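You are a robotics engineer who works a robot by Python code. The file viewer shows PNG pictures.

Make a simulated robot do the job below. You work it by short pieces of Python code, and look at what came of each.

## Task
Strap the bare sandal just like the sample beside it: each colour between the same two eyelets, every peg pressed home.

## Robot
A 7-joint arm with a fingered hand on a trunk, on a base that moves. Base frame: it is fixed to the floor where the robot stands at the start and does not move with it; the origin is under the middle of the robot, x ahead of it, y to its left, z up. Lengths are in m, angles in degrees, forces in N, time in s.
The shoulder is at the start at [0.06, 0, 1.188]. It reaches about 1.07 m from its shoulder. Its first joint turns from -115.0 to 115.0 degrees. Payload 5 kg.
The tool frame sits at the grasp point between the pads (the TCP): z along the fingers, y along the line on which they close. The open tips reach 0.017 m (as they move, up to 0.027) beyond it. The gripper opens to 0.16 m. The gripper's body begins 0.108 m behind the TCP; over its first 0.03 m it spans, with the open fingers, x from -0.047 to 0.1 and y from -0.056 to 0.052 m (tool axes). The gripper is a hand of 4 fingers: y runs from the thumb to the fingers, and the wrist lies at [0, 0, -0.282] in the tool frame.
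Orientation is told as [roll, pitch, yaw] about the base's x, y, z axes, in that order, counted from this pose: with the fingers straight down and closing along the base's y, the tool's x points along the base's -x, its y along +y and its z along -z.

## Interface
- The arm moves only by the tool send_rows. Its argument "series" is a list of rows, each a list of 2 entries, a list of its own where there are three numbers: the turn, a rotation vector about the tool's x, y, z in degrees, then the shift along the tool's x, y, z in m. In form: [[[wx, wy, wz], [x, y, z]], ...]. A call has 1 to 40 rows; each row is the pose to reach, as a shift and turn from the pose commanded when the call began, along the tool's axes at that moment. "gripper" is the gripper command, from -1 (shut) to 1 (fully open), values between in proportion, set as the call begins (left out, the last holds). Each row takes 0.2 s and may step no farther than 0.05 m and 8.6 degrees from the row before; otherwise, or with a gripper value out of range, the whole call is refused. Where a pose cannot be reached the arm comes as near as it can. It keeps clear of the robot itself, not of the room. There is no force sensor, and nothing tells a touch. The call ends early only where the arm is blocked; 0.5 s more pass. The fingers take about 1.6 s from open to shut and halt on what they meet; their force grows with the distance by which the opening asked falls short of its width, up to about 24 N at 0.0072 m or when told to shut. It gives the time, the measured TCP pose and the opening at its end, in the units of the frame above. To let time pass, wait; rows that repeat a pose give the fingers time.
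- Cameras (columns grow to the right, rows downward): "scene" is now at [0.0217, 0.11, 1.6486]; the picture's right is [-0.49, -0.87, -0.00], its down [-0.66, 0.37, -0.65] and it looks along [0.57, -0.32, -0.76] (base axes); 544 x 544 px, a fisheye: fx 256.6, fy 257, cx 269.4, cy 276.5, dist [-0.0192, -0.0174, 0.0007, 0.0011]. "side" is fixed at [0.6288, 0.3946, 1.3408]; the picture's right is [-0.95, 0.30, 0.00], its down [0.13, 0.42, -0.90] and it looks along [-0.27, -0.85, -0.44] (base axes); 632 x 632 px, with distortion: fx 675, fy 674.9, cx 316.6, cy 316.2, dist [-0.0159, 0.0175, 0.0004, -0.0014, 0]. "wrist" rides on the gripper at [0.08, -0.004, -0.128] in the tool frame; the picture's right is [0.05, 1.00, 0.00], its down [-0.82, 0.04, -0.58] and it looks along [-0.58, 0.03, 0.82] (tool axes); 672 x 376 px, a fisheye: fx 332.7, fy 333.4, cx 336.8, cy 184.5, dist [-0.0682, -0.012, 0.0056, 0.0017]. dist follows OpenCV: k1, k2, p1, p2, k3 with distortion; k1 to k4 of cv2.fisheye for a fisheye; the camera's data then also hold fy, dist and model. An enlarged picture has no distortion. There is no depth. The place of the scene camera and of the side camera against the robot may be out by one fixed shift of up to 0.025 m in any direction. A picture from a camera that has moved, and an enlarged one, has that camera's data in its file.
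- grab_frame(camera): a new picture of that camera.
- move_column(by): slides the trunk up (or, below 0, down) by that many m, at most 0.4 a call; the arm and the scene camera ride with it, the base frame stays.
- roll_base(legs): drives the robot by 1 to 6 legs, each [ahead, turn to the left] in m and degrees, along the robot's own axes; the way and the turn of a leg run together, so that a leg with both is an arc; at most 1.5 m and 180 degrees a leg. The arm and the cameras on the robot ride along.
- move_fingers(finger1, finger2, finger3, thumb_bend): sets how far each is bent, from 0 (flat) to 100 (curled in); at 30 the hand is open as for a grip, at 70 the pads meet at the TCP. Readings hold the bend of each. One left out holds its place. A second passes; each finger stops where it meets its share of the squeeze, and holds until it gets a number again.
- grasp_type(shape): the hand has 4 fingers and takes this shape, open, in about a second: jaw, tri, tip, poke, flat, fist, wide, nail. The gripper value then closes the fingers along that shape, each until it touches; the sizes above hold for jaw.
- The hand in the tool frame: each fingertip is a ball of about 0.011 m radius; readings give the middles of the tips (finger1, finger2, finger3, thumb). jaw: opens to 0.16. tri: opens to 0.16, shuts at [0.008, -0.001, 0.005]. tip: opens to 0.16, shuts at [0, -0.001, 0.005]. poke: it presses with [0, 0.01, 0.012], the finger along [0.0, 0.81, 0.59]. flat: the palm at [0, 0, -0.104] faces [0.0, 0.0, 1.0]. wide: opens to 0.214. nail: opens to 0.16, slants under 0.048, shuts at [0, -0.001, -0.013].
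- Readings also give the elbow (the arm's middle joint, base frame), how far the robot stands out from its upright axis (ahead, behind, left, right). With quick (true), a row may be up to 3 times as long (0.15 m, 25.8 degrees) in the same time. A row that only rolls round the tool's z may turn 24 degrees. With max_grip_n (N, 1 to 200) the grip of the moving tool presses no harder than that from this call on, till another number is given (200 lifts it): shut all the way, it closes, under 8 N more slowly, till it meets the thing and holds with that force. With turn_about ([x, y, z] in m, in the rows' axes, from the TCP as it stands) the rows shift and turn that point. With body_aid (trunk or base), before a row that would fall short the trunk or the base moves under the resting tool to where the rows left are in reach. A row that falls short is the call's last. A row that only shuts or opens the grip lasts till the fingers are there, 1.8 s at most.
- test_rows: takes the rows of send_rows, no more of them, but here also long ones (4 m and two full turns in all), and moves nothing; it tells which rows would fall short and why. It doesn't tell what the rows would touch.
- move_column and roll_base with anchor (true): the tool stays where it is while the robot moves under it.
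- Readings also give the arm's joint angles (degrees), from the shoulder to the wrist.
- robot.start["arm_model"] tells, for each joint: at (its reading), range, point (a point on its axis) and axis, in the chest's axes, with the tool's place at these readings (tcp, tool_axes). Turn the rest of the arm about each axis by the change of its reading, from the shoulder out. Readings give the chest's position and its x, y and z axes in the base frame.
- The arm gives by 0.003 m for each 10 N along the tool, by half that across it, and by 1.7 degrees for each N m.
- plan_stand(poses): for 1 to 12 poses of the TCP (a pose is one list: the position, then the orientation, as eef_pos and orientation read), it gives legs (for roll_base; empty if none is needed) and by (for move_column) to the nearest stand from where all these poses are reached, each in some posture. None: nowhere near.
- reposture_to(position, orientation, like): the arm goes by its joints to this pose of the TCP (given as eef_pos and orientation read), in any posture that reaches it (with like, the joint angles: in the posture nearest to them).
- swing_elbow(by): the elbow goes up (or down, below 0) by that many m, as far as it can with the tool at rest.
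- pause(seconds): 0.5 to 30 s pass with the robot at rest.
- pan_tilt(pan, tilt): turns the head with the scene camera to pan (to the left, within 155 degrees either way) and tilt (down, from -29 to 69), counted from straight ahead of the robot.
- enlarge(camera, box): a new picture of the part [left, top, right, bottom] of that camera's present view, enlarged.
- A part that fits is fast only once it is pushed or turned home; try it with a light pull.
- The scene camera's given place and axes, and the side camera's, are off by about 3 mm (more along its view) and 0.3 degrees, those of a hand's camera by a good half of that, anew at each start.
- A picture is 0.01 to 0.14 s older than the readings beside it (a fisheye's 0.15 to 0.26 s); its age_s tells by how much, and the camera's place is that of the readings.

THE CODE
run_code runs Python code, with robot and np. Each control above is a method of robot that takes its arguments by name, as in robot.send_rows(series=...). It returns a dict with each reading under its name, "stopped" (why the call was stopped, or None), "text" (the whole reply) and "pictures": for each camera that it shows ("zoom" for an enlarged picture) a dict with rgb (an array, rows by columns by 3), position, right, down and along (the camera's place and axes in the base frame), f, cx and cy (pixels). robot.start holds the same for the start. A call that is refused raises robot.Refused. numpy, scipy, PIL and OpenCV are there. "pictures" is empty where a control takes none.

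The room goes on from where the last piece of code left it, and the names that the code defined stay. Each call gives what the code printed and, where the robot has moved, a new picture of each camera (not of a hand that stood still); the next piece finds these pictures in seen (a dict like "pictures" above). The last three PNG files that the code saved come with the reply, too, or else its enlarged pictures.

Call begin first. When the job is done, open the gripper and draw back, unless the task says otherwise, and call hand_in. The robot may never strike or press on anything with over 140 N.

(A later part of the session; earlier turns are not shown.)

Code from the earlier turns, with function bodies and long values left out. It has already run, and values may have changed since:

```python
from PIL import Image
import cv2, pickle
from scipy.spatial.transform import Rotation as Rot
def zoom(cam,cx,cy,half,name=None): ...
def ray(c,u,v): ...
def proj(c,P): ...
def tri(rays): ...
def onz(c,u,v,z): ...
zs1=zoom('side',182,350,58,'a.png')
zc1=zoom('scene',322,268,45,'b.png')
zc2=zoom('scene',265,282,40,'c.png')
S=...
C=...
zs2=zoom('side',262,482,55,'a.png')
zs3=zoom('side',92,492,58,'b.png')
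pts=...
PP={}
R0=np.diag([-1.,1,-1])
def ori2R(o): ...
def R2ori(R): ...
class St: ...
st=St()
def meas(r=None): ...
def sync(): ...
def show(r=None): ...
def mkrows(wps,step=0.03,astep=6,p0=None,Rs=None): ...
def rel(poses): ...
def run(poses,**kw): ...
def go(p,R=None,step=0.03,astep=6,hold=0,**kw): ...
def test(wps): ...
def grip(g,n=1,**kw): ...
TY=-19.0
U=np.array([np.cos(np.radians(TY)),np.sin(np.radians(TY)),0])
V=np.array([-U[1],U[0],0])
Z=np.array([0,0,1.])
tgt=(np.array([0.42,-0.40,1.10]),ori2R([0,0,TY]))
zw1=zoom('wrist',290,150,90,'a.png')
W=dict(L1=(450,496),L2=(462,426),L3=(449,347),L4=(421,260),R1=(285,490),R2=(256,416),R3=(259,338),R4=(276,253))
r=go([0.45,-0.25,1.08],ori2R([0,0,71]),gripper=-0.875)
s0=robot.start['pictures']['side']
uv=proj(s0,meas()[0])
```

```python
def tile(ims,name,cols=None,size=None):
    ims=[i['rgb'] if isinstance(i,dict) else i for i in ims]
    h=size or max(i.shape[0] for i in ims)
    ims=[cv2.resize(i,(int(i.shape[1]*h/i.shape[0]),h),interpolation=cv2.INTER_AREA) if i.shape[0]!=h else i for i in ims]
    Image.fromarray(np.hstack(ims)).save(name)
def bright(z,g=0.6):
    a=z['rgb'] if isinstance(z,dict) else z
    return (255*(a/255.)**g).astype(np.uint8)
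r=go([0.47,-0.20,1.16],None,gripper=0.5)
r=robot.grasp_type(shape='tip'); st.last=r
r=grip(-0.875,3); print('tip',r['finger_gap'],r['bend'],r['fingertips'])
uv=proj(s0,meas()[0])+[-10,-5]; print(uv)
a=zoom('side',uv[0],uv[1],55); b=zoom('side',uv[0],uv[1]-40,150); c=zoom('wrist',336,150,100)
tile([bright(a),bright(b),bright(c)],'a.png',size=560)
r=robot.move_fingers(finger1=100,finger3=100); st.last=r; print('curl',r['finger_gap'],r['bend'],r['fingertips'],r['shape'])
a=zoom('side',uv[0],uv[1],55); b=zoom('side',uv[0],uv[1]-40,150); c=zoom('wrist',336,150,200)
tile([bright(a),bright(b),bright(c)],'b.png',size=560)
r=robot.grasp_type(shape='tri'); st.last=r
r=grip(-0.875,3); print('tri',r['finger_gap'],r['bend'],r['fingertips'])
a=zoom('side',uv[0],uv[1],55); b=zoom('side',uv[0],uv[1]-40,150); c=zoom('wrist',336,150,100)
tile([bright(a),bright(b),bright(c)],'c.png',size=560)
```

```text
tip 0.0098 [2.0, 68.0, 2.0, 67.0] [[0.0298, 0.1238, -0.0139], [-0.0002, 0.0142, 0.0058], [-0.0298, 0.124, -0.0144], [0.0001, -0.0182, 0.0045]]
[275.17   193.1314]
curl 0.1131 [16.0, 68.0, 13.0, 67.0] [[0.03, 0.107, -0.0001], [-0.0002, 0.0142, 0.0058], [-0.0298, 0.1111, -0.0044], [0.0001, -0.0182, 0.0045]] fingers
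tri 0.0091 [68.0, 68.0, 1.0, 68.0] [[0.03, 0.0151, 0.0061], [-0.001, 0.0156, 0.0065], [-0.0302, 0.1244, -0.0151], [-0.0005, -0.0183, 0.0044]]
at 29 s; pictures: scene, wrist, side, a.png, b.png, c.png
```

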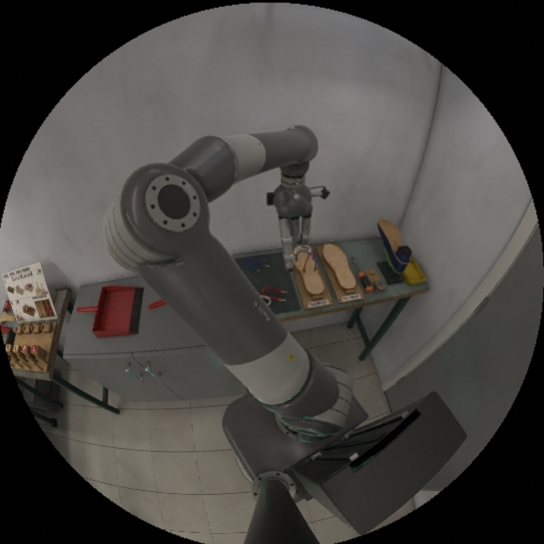

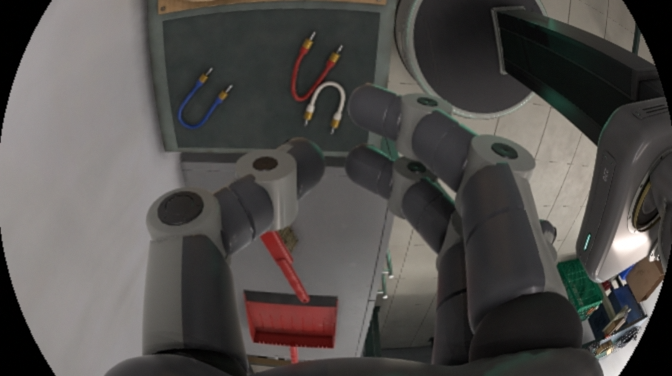

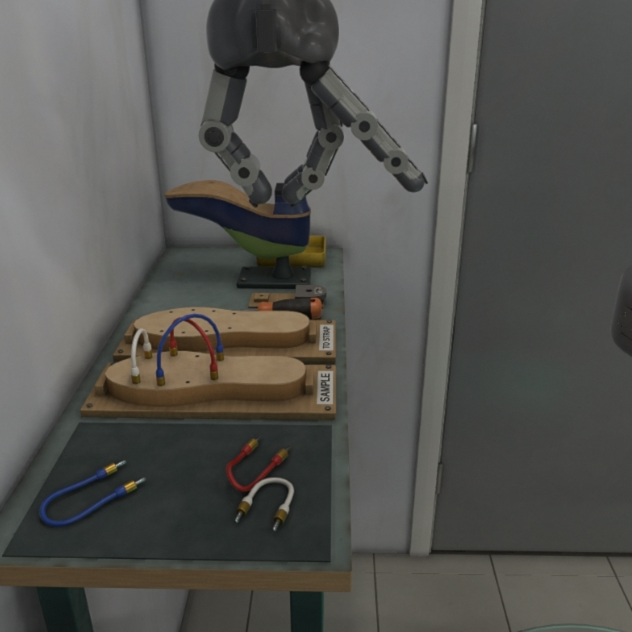

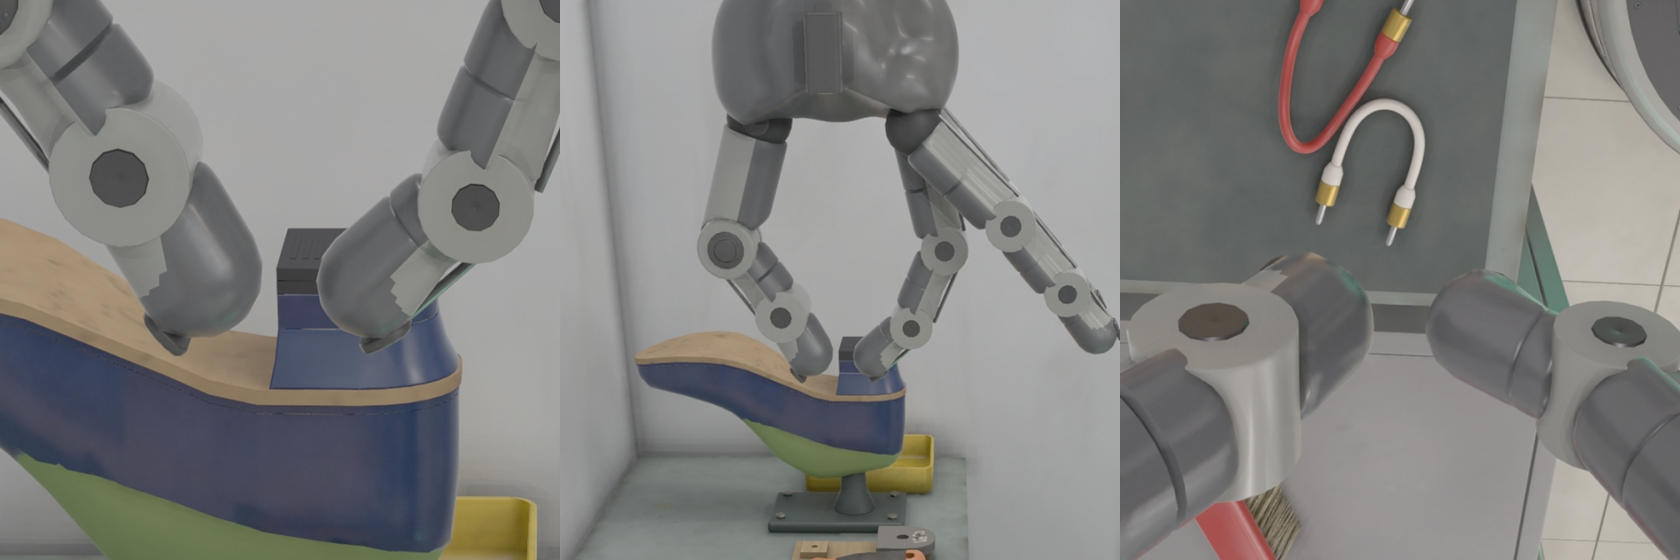

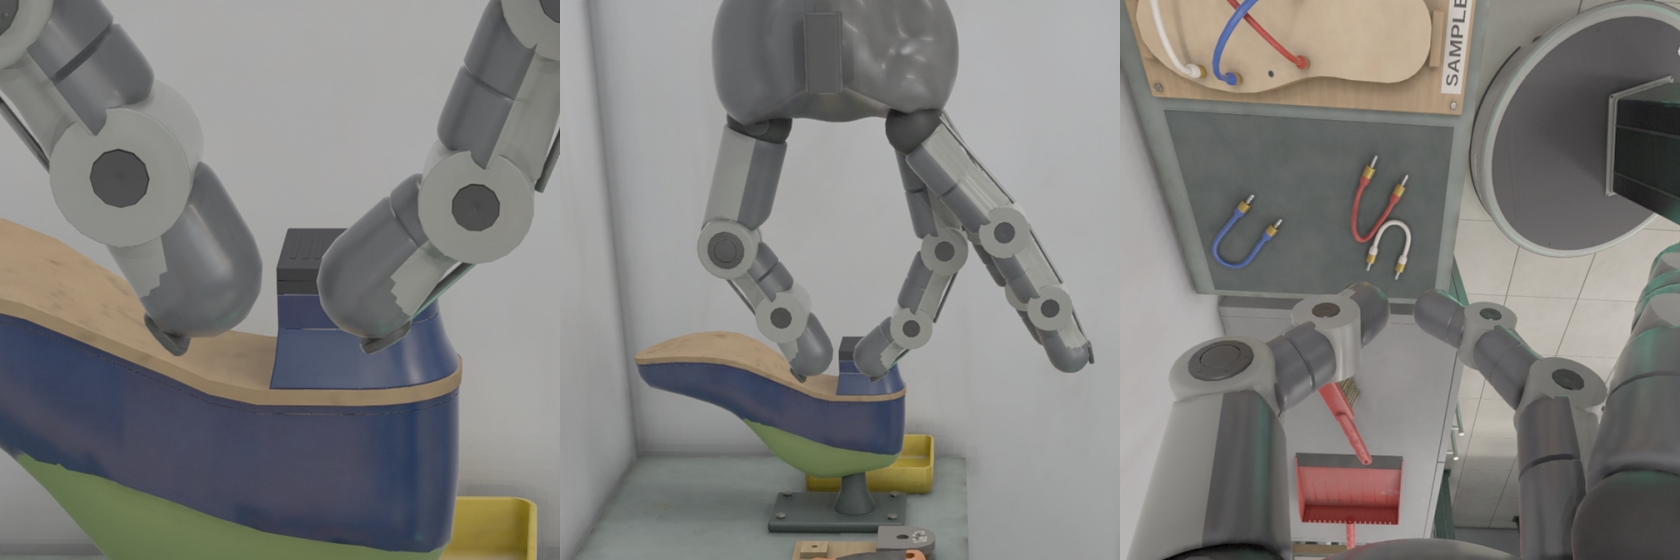

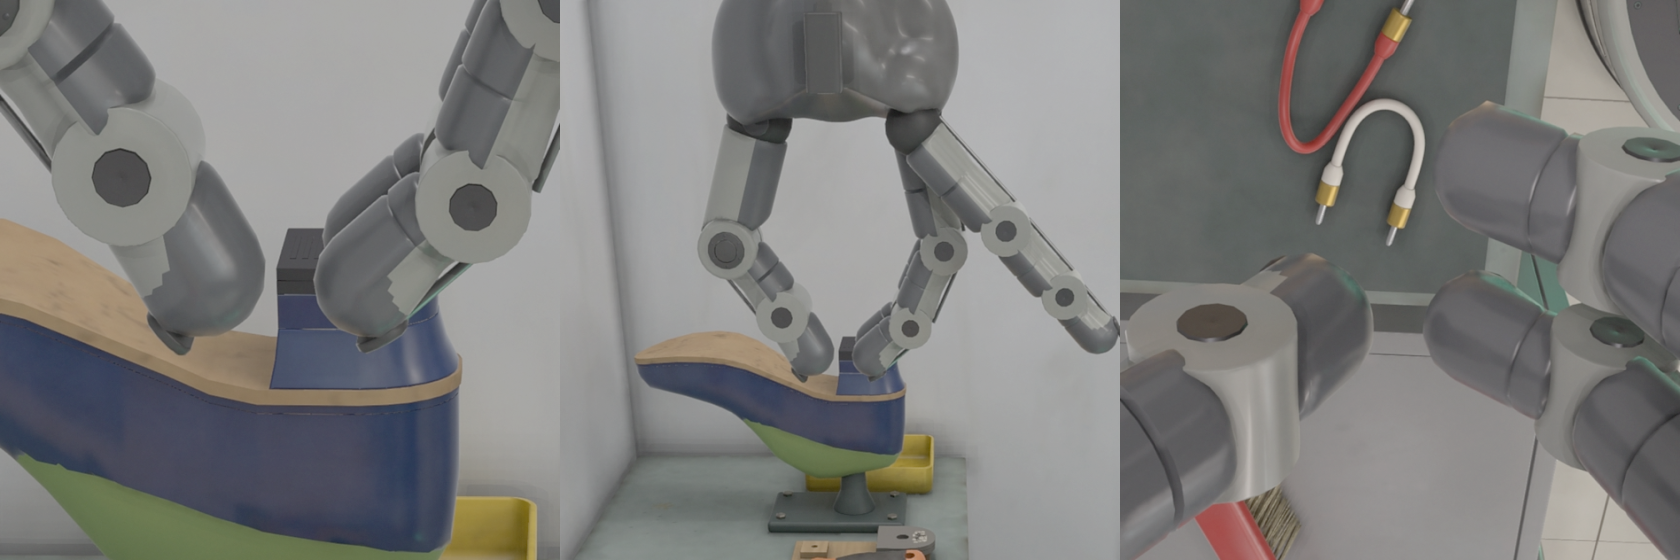

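```python
r=robot.grasp_type(shape='tip'); st.last=r
r=grip(-0.75,3,max_grip_n=200); print('tip',r['finger_gap'],r['bend'],r['fingertips'])
for i in range(3):
    r=robot.move_fingers(finger1=100,finger3=100); st.last=r; print('curl',r['time'],r['finger_gap'],r['bend'],r['fingertips'],r['shape'])
a=zoom('side',uv[0],uv[1],55); b=zoom('side',uv[0],uv[1]-40,150); c=zoom('wrist',336,150,200)
tile([bright(a),bright(b),bright(c)],'b.png',size=560)
```

```text
tip 0.0214 [2.0, 65.0, 3.0, 64.0] [[0.0299, 0.1229, -0.0124], [-0.0003, 0.0194, 0.0057], [-0.0304, 0.122, -0.0115], [0.0002, -0.0228, 0.0033]]
curl 34.3 0.0946 [33.0, 65.0, 33.0, 64.0] [[0.0299, 0.0817, 0.0124], [-0.0003, 0.0194, 0.0057], [-0.0304, 0.0822, 0.0112], [0.0002, -0.0228, 0.0033]] fingers
curl 35.6 0.0553 [53.0, 65.0, 55.0, 64.0] [[0.0304, 0.0378, 0.0179], [-0.0003, 0.0194, 0.0057], [-0.0299, 0.0371, 0.0155], [0.0002, -0.0228, 0.0033]] fingers
curl 36.9 0.0219 [73.0, 65.0, 77.0, 64.0] [[0.03, -0.0025, 0.0069], [-0.0003, 0.0194, 0.0057], [-0.0299, -0.0085, -0.0006], [0.0002, -0.0228, 0.0033]] fingers
at 37 s; pictures: scene, wrist, side, b.png
```

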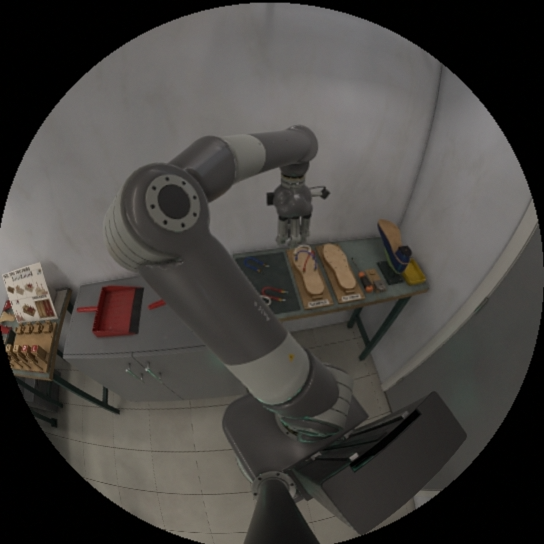

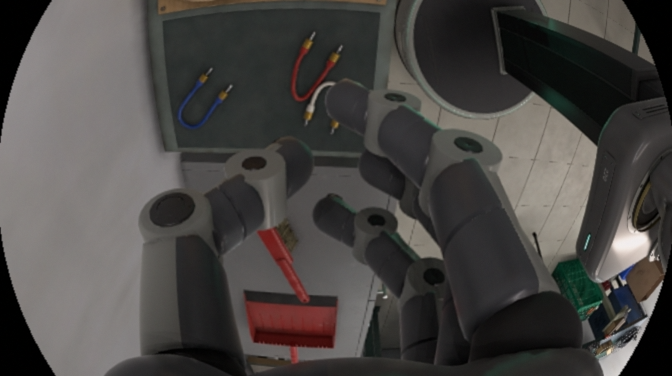

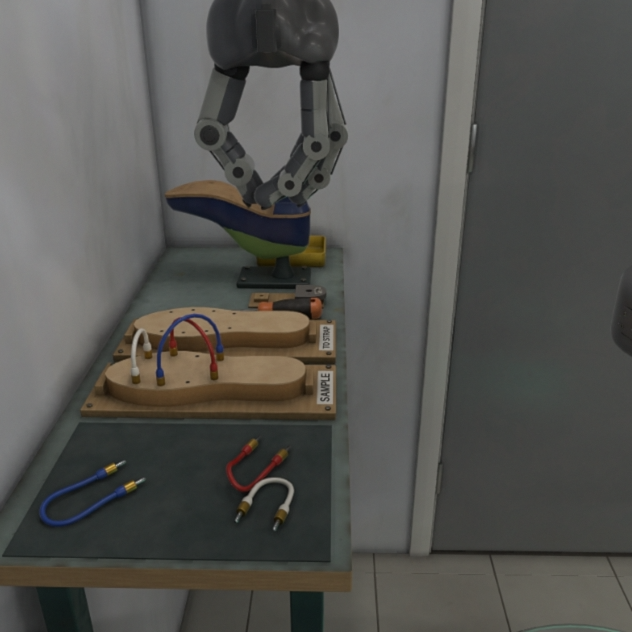

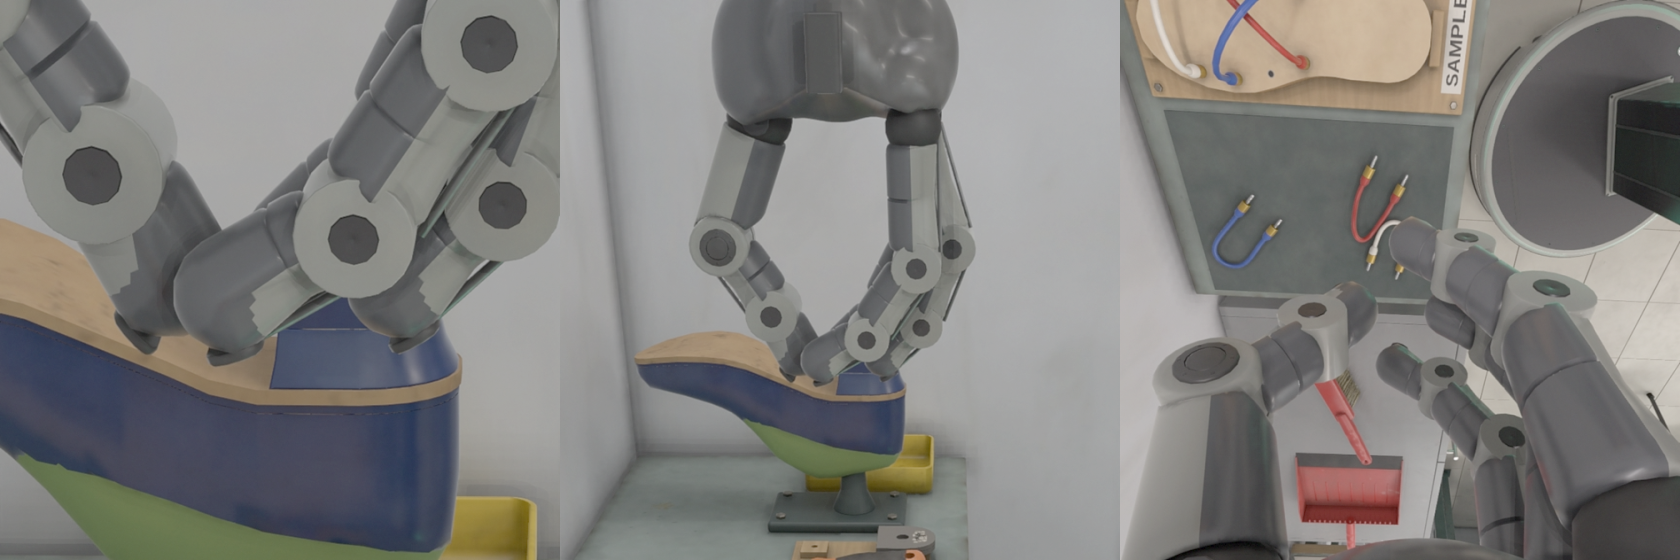

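```python
for i in range(3):
    r=robot.move_fingers(finger1=100,finger3=100); st.last=r; print('curl',r['time'],r['finger_gap'],r['bend'],r['fingertips'],r['shape'])
a=zoom('side',uv[0],uv[1],55); b=zoom('side',uv[0],uv[1]-40,150); c=zoom('wrist',336,150,200)
tile([bright(a),bright(b),bright(c)],'b.png',size=560)
```

```text
curl 38.2 0.018 [81.0, 65.0, 86.0, 64.0] [[0.0299, -0.016, -0.0079], [-0.0003, 0.0194, 0.0057], [-0.0295, -0.0226, -0.0186], [0.0002, -0.0228, 0.0033]] fingers
curl 39.5 0.0248 [87.0, 65.0, 93.0, 64.0] [[0.03, -0.0244, -0.0218], [-0.0003, 0.0194, 0.0057], [-0.0302, -0.0274, -0.0345], [0.0002, -0.0228, 0.0033]] fingers
curl 40.8 0.0371 [94.0, 65.0, 100.0, 38.0] [[0.0306, -0.0272, -0.0377], [-0.0003, 0.0194, 0.0057], [-0.0299, -0.0248, -0.0521], [0.0002, -0.0228, 0.0033]] fingers
at 41 s; pictures: scene, wrist, side, b.png
```

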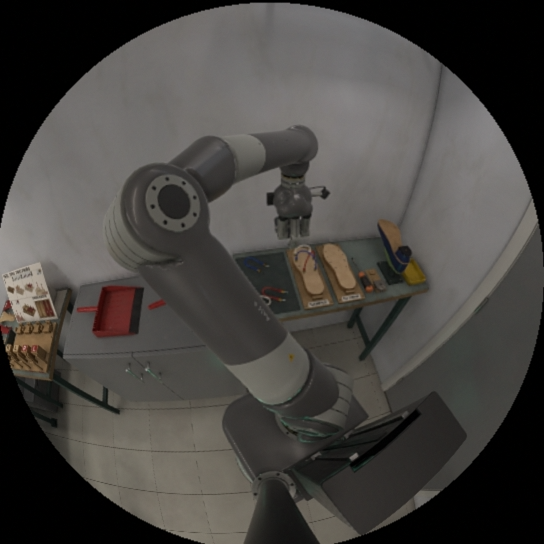

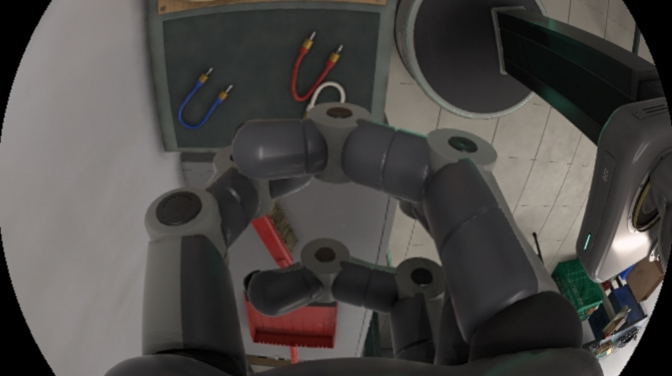

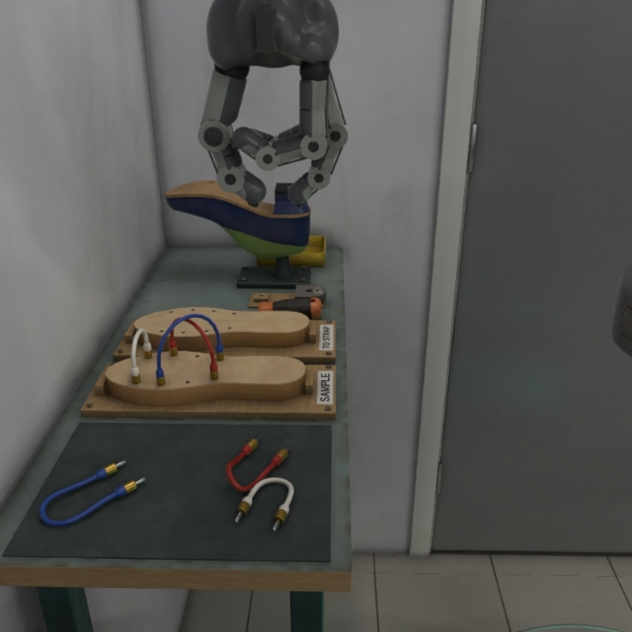

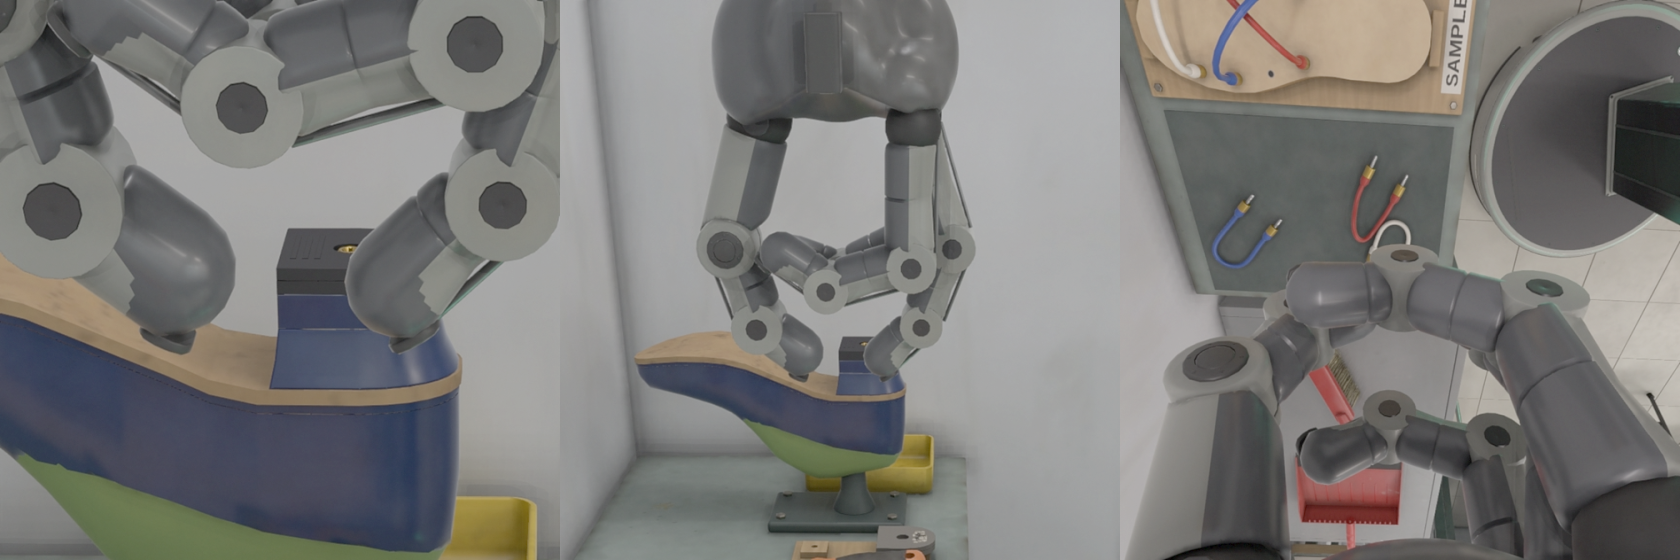

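```python
r=robot.grasp_type(shape='tip'); st.last=r; print(r['bend'],r['finger_gap'])
EY=dict()
for k in S:
    EY[k]=tri([ray(zs1,*S[k]),ray(zc1,*C[k])])[0]+np.array([-0.006,0.0135,0])
def blob(z,uv,rad=14,dark=True):
    g=z['rgb'].astype(float)[...,0]
    u,v=uv
    for it in range(3):
        x0,y0=int(round(u))-rad,int(round(v))-rad
        if x0<0 or y0<0 or x0+2*rad+1>g.shape[1] or y0+2*rad+1>g.shape[0]: return None
        p=g[y0:y0+2*rad+1,x0:x0+2*rad+1]
        bg=np.median(p); mn=np.percentile(cv2.GaussianBlur(p,(0,0),0.8),0.2)
        if mn>0.55*bg: return None
        m=(p<(mn+0.4*(bg-mn))).astype(np.uint8)
        n,lab,stt,cen=cv2.connectedComponentsWithStats(m)
        if n<2: return None
        cand=[i for i in range(1,n) if stt[i,4]>=6 and stt[i,0]>0 and stt[i,1]>0 and stt[i,0]+stt[i,2]<2*rad+1 and stt[i,1]+stt[i,3]<2*rad+1]
        if not cand: return None
        i=min(cand,key=lambda i:np.hypot(cen[i][0]-rad,cen[i][1]-rad))
        mm=cv2.dilate((lab==i).astype(np.uint8),np.ones((3,3),np.uint8))
        w=np.clip((mn+0.7*(bg-mn))-p,0,0.5*(bg-mn))*mm
        yy,xx=np.mgrid[:2*rad+1,:2*rad+1]
        u,v=x0+(w*xx).sum()/w.sum(),y0+(w*yy).sum()/w.sum()
    return np.array([u,v])
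def wcam():
    return robot.grab_frame(camera='wrist')['pictures']['wrist']
def zoomat(cam,P,half,name=None,c=None):
    c=c or robot.grab_frame(camera=cam)['pictures'][cam]
    uv=proj(c,P); H,W_=c['rgb'].shape[:2]
    hh=half*376/672 if cam=='wrist' else half
    uv=[np.clip(uv[0],half,W_-half),np.clip(uv[1],hh,H-hh)]
    return zoom(cam,uv[0],uv[1],half,name)
ctr=np.mean([EY[k] for k in ['L1','L2','L3','L4','R1','R2','R3','R4']],0)
def Rtool(yaw,tilt=0,lean=0):
    # tilt>0: fingers point away from the camera side (camera goes low); tilt<0: camera goes high
    return Rot.from_euler('z',yaw,degrees=True).as_matrix()@Rot.from_euler('y',-tilt,degrees=True).as_matrix()@R0@Rot.from_euler('x',lean,degrees=True).as_matrix()
views=[]
def calview(p,R):
    r=go(p,R); robot.pause(seconds=0.5)
    z=zoomat('wrist',ctr,90)
    r=robot.pause(seconds=0.5); st.last=r
    obs={}
    for k in EY:
        b=blob(z,proj(z,EY[k]),rad=22)
        if b is not None: obs[k]=b
    views.append(dict(z=z,obs=obs,r={k:v for k,v in r.items() if k!='pictures'}))
    print(r['eef_pos'],r['orientation'],r['joint angles'],len(obs),np.mean([obs[k]-proj(z,EY[k]) for k in obs],0) if obs else None)
    return z
print(Rtool(-19,45))
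a=calview(ctr+[-0.06,0.02,0.17],Rtool(30,0))
b=calview(ctr-0.06*U+[0,0,0.12],Rtool(-19,0))
c=calview(ctr-0.07*U+[0,0,0.11],Rtool(-19,25))
tile([a,b,c],'a.png',size=560)
```

```text
[5.0, 33.0, 3.0, 32.0] 0.1557
[[-0.6686  0.3256  0.6686]
 [ 0.2302  0.9455 -0.2302]
 [-0.7071  0.     -0.7071]]
[0.4582, -0.4663, 1.0709] [0.0, 0.3, 30.2] [7.0, 58.5, -76.9, 83.2, 26.2, 99.2, 125.2] 9 [-2.983  -1.8937]
[0.4621, -0.4669, 1.0201] [0.0, 0.2, -18.9] [5.4, 72.9, -87.0, 85.2, 38.1, 107.6, 164.6] 8 [-3.7172  3.6097]
[0.4522, -0.4634, 1.0113] [0.1, -24.7, -19.3] [0.6, 68.6, -85.8, 109.5, 67.4, 95.2, 148.3] 6 [-6.5366 -6.0926]
at 51 s; pictures: scene, wrist, side, a.png
```

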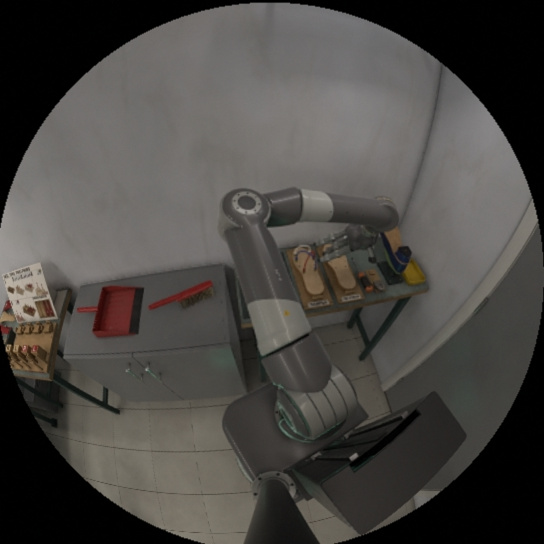

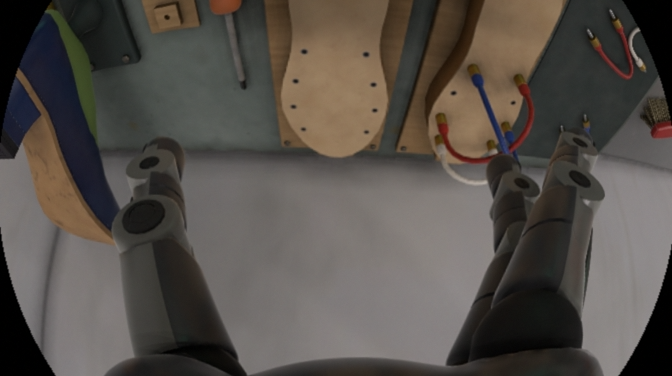

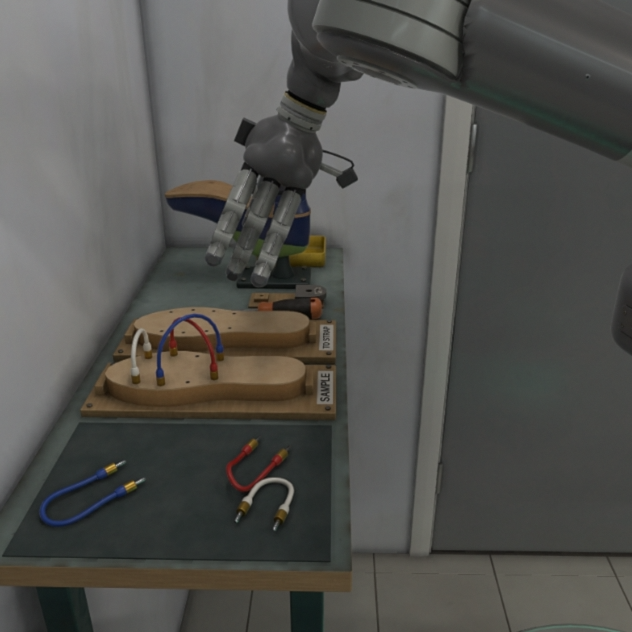

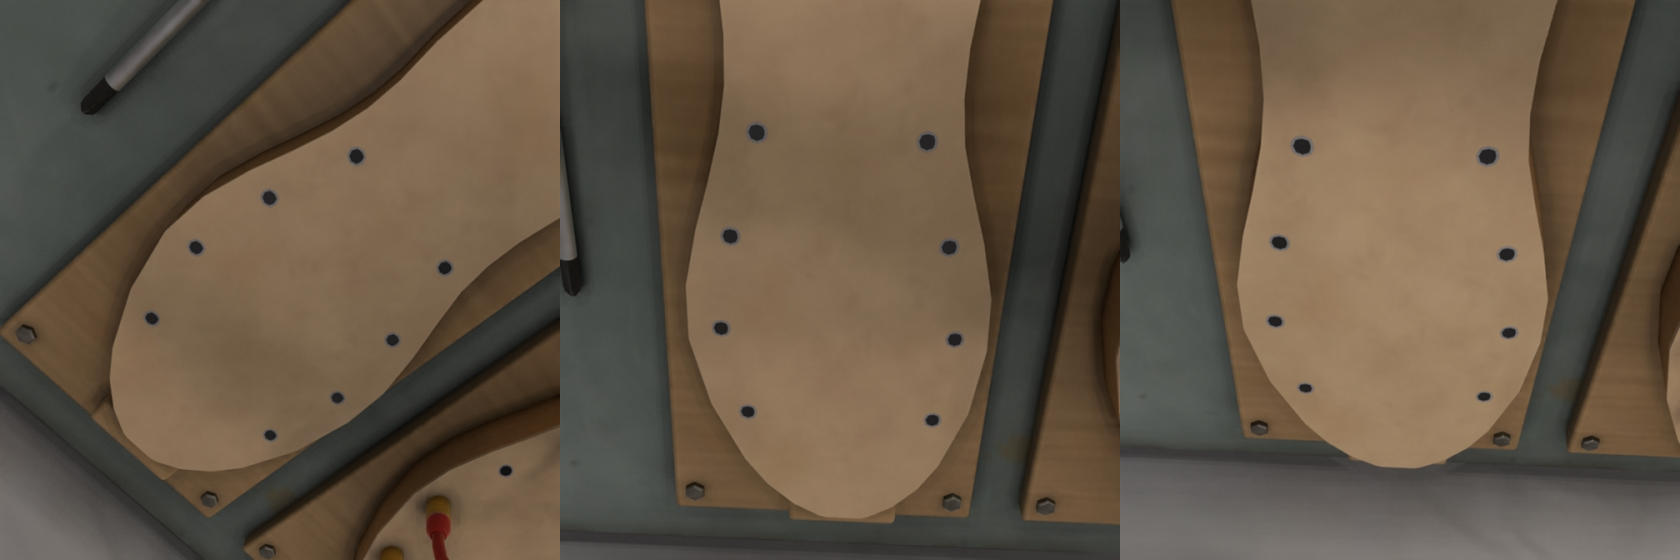

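```python
ims=[]
ims.append(calview(ctr-0.09*U+[0,0,0.10],Rtool(-19,45)))
go(ctr-0.07*U+[0,0,0.17],Rtool(0,10))
ims.append(calview(ctr-0.05*U-0.05*V+[0,0,0.16],Rtool(71,10)))
ims.append(calview(ctr-0.05*U-0.0*V+[0,0,0.18],Rtool(105,-15)))
ims.append(calview(ctr-0.05*U+0.03*V+[0,0,0.22],Rtool(40,-25)))
ims.append(calview(ctr-0.05*U+0.05*V+[0,0,0.17],Rtool(-45,10)))
tile(ims,'a.png',size=380)
```

```text
[0.4329, -0.4579, 1.0] [0.1, -45.0, -19.0] [4.2, 64.2, -77.8, 124.4, 87.7, 98.7, 123.9] 4 [ -9.1247 -17.3231]
[0.4547, -0.517, 1.0608] [0.2, -10.2, 70.9] [27.4, 57.0, -58.7, 66.0, 17.0, 107.9, 84.2] 8 [ -2.6597 -12.6463]
[0.4727, -0.4701, 1.0806] [0.0, 15.1, 105.1] [-0.7, 44.7, -68.4, 95.5, 26.6, 65.6, 69.3] 8 [ 3.2555 -5.1988]
[0.4817, -0.4417, 1.1206] [0.2, 24.9, 39.9] [-5.5, 66.5, -87.6, 77.5, 12.2, 100.8, 127.6] 9 [-5.8552  6.0469]
[0.4881, -0.4232, 1.0701] [-0.1, -10.0, -44.9] [-2.1, 91.5, -112.4, 97.4, 46.9, 134.0, 172.6] 8 [4.5455 5.2112]
at 70 s; pictures: scene, wrist, side, a.png
```

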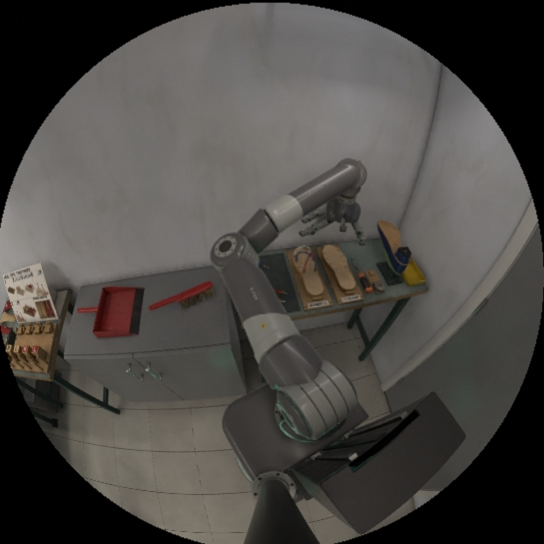

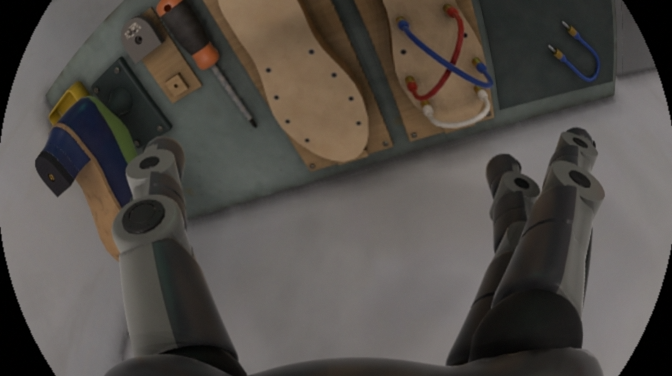

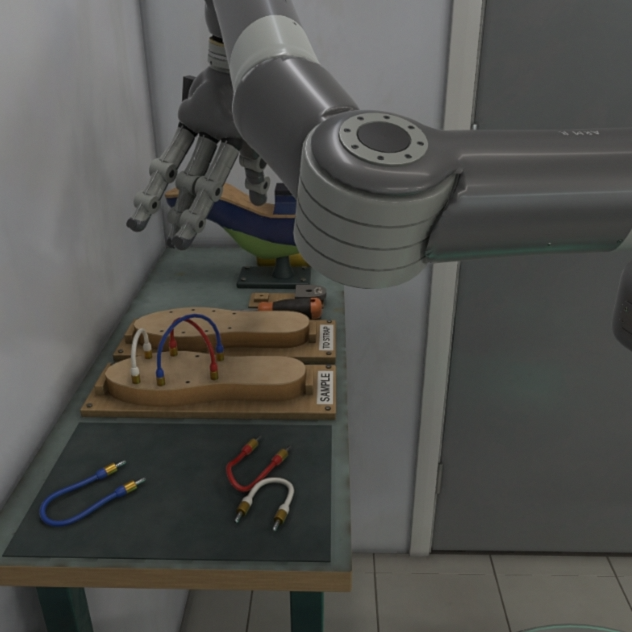

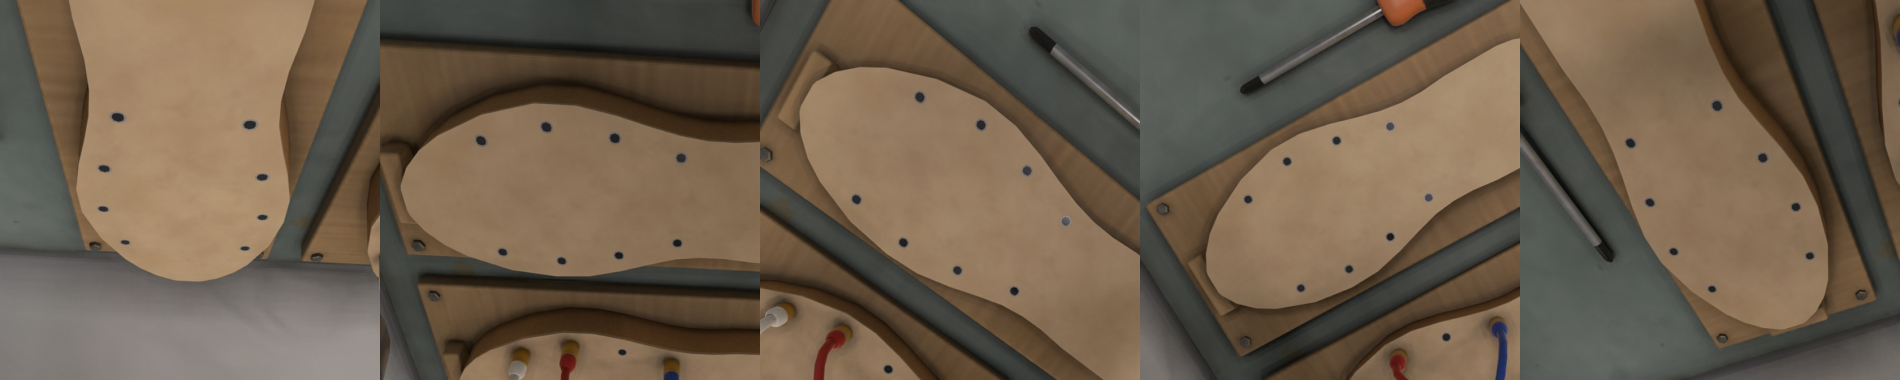

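```python
from scipy.optimize import least_squares
KEYS=['L1','L2','L3','L4','R1','R2','R3','R4']
def axes(c): 
    A=np.array([c['right'],c['down'],c['along']],float).T
    u,s,vt=np.linalg.svd(A); return u@vt
def corr(c,x,local=True):
    A=axes(c); c=dict(c)
    if local:
        c['position']=np.array(c['position'])+A@x[:3]; A=A@Rot.from_rotvec(x[3:]).as_matrix()
    else:
        c['position']=np.array(c['position'])+x[:3]; A=A@Rot.from_rotvec(x[3:]).as_matrix()
    c['right'],c['down'],c['along']=A.T
    return c
sobs={k:blob(zs1,S[k],rad=16) for k in KEYS}; cobs={k:blob(zc1,C[k],rad=7) for k in KEYS}
print(sobs,cobs)
def fit():
    n=len(views)
    def res(x,verbose=False):
        E=x[:24].reshape(8,3); m=x[24:30]; sc=x[30:36]; cc=x[36:42]; pv=x[42:].reshape(n,6)
        out=[]
        for v,dv in zip(views,pv):
            c=corr(corr(v['z'],m),dv)
            e=[(proj(c,E[i])-v['obs'][k])/0.4 for i,k in enumerate(KEYS) if k in v['obs']]
            out+=e
            if verbose: print(np.round(np.sqrt(np.mean(np.square(e)))*0.4,2),dv[:3]*1000,np.degrees(dv[3:]))
            out.append(dv/np.r_[[0.0005]*3,[np.radians(0.1)]*3])
        for z,ob,xx in((zs1,sobs,sc),(zc1,cobs,cc)):
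            c=corr(z,xx,False)
            e=[(proj(c,E[i])-ob[k])/0.4 for i,k in enumerate(KEYS) if ob[k] is not None]; out+=e
            if verbose: print('fix',np.round(np.sqrt(np.mean(np.square(e)))*0.4,2))
            out.append(xx/np.r_[[0.02]*3,[np.radians(0.3)]*3])
        out.append((sc[:3]-cc[:3])/0.005)
        out.append(m/np.r_[[0.002]*3,[np.radians(0.2)]*3])
        out.append((E[:,2]-E[:,2].mean())/0.0001)
        return np.concatenate(out)
    x0=np.r_[np.array([EY[k] for k in KEYS]).ravel(),np.zeros(18+6*n)]
    s=least_squares(res,x0,x_scale=1e-3,loss='soft_l1'); res(s.x,True); return s.x
x=fit()
for i,k in enumerate(KEYS): EY[k]=x[3*i:3*i+3].copy()
MW=x[24:30].copy();MS=x[30:36].copy();MC=x[36:42].copy()
for v in views:
    c=corr(v['z'],MW)
    for k in KEYS:
        b=blob(v['z'],proj(c,EY[k]),rad=15)
        if b is not None: v['obs'][k]=b
x=fit()
for i,k in enumerate(KEYS): EY[k]=x[3*i:3*i+3].copy(); print(k,EY[k],EY[k]@U,EY[k]@V)
MW=x[24:30].copy();MS=x[30:36].copy();MC=x[36:42].copy()
for m in(MW,MS,MC): print(m[:3]*1000,np.degrees(m[3:]))
```

```text
{'L1': array([204.4117, 211.8607]), 'L2': array([322.8743, 219.9092]), 'L3': array([448.3168, 211.5438]), 'L4': array([575.078 , 195.6248]), 'R1': array([255.4685, 108.3899]), 'R2': array([375.9809,  96.4994]), 'R3': array([488.2069, 102.8655]), 'R4': array([599.1438, 116.359 ])} {'L1': array([279.031 , 183.4058]), 'L2': array([287.839 , 213.7928]), 'L3': array([309.2326, 243.7777]), 'L4': array([337.1393, 274.0321]), 'R1': array([356.8577, 173.1024]), 'R2': array([382.496, 201.033]), 'R3': array([394.0845, 232.0825]), 'R4': array([400.2602, 265.1701])}
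0.06 [-0.5175 -0.0828  0.3163] [ 0.0021 -0.0695 -0.02  ]
0.04 [-0.2007 -0.0158  0.0902] [ 0.0021 -0.0639 -0.0053]
0.04 [ 0.2499 -0.0234 -0.1923] [0.0116 0.0608 0.0086]
0.08 [ 0.603   0.4005 -0.1595] [-0.0654  0.1073  0.0196]
0.06 [-0.0797  0.0155 -0.3802] [ 0.0128 -0.0236  0.0162]
0.16 [-0.1003 -0.0687  0.1345] [ 0.0039 -0.0013 -0.0645]
0.06 [ 0.1075 -0.2868  0.1814] [ 0.0766  0.0412 -0.0075]
0.07 [-0.018   0.0252 -0.1236] [-0.0372 -0.0514  0.0528]
fix 0.03
fix 0.05
0.07 [-0.5198 -0.0887  0.3291] [ 0.002  -0.0685 -0.021 ]
0.04 [-0.2153 -0.0258  0.1015] [ 0.0007 -0.0622 -0.0058]
0.03 [ 0.2451 -0.0043 -0.1979] [0.0121 0.0629 0.0094]
0.07 [ 0.7612  0.446  -0.1905] [-0.0635  0.081   0.0201]
0.06 [-0.0978  0.0041 -0.3707] [ 0.0131 -0.0198  0.0137]
0.17 [-0.0971 -0.076   0.1378] [ 0.0058 -0.0004 -0.0655]
0.06 [ 0.1089 -0.2931  0.1769] [ 0.0777  0.041  -0.0074]
0.07 [-0.021   0.0254 -0.116 ] [-0.0389 -0.0478  0.0532]
fix 0.03
fix 0.05
L1 [ 0.5772 -0.473   0.8905] 0.6997745349334259 -0.259297080182913
L2 [ 0.5484 -0.4589  0.8905] 0.6679568741075874 -0.25531840748015366
L3 [ 0.5166 -0.4534  0.8905] 0.6361158447664944 -0.26052858396919387
L4 [ 0.4834 -0.452   0.8905] 0.6042469379894994 -0.2700286392521617
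R1 [ 0.557  -0.5309  0.8905] 0.6995382766950116 -0.32067195345719945
R2 [ 0.5243 -0.5281  0.8905] 0.6676678084975534 -0.3286729202517082
R3 [ 0.4954 -0.5144  0.8905] 0.6358536062126814 -0.3251495509339331
R4 [ 0.4679 -0.4966  0.8905] 0.6040598339308951 -0.3171888997601631
[-0.4211 -1.7772 -2.5881] [ 0.0195 -0.0775  0.0044]
[-2.2656  8.5442 -4.8249] [-0.1815  0.0428  0.1564]
[-3.9396  9.5888 -4.474 ] [-0.2554 -0.0781  0.0315]
at 70 s; pictures: none, as the robot has not moved
```

```python
def fixc(cam,c):
    return corr(c,MW) if cam=='wrist' else corr(c,MS if cam=='side' else MC,False)
def look(cam,P,half=None,name=None):
    half=half or dict(wrist=56,side=53,scene=45)[cam]
    c=fixc(cam,robot.grab_frame(camera=cam)['pictures'][cam])
    z=fixc(cam,zoomat(cam,P,half,None,c))
    if name: Image.fromarray(bright(z,0.75)).save(name)
    return z
def UV(P): P=np.array(P); return np.array([P@U,P@V,P[2]])
def XY(u,v,z): return u*U+v*V+z*Z
zs2c,zs3c,zc2c=fixc('side',zs2),fixc('side',zs3),fixc('scene',zc2)
for k,(z,a,b) in pts.items():
    P,e=tri([ray(fixc('side',z),*a),ray(zc2c,*b)]);PP[k]=P;print(k,P,UV(P),np.round(e,4))
s0c=fixc('side',s0)
for n,p in dict(tabNL=(351,571),tabfar=(343,249),tabfarwall=(166,249),matA=(4,556),matB=(330,561),matC=(332,426),matD=(78,423)).items():
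    print(n,UV(onz(s0c,*p,0.853)))
go(XY(0.55,-0.1,1.10),Rtool(30,0))
go(XY(0.53,0.03,0.98),Rtool(71,-15)); robot.pause(seconds=0.5); show()
zA=look('wrist',(PP['wA_tip']+PP['wB_back'])/2,56,'a.png')
zB=look('wrist',(PP['rA_tip']+PP['rB_back'])/2,56,'b.png')
```

```text
rA_tip [ 0.4927 -0.2295  0.86  ] [ 0.5406 -0.0566  0.86  ] [0.0001 0.0001]
rB_tip [ 0.465  -0.201   0.8591] [ 0.5051 -0.0386  0.8591] [0.0001 0.0001]
rA_back [ 0.5179 -0.2054  0.8592] [ 0.5565 -0.0256  0.8592] [0.0002 0.0002]
rB_back [ 0.4899 -0.177   0.8594] [ 0.5208 -0.0079  0.8594] [0.0005 0.0005]
wA_tip [ 0.5485 -0.1019  0.859 ] [0.5518 0.0823 0.859 ] [0.0004 0.0004]
wB_tip [ 0.5158 -0.0796  0.8581] [0.5136 0.0926 0.8581] [0.0003 0.0003]
wA_back [ 0.5283 -0.1308  0.8597] [0.5421 0.0483 0.8597] [0.0004 0.0004]
wB_back [ 0.4956 -0.1083  0.8594] [0.5039 0.059  0.8594] [0.0004 0.0004]
bA_tip [ 0.6462 -0.2315  0.859 ] [ 0.6864 -0.0085  0.859 ] [0.0002 0.0002]
bB_tip [ 0.6281 -0.196   0.8583] [0.6577 0.0191 0.8583] [0.0002 0.0002]
bA_back [ 0.6779 -0.2161  0.8578] [0.7113 0.0164 0.8578] [0.0001 0.0001]
bB_back [ 0.6595 -0.1795  0.8586] [0.682  0.045  0.8586] [0.0002 0.0002]
tabNL [0.4398 0.137  0.853 ]
tabfar [ 0.4352 -0.6887  0.853 ]
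tabfarwall [ 0.791  -0.6835  0.853 ]
matA [0.765 0.125 0.853]
matB [0.459  0.1255 0.853 ]
matC [ 0.4573 -0.0871  0.853 ]
matD [ 0.7672 -0.0878  0.853 ]
t 74.6 pos [0.5099, -0.1435, 0.9834] ori [0.2, 15.1, 71.1] gap 0.1602 q [-49.5, 84.6, -95.5, 115.2, 42.5, 98.0, 103.3] stopped None
at 75 s; pictures: scene, wrist, side, a.png, b.png
```

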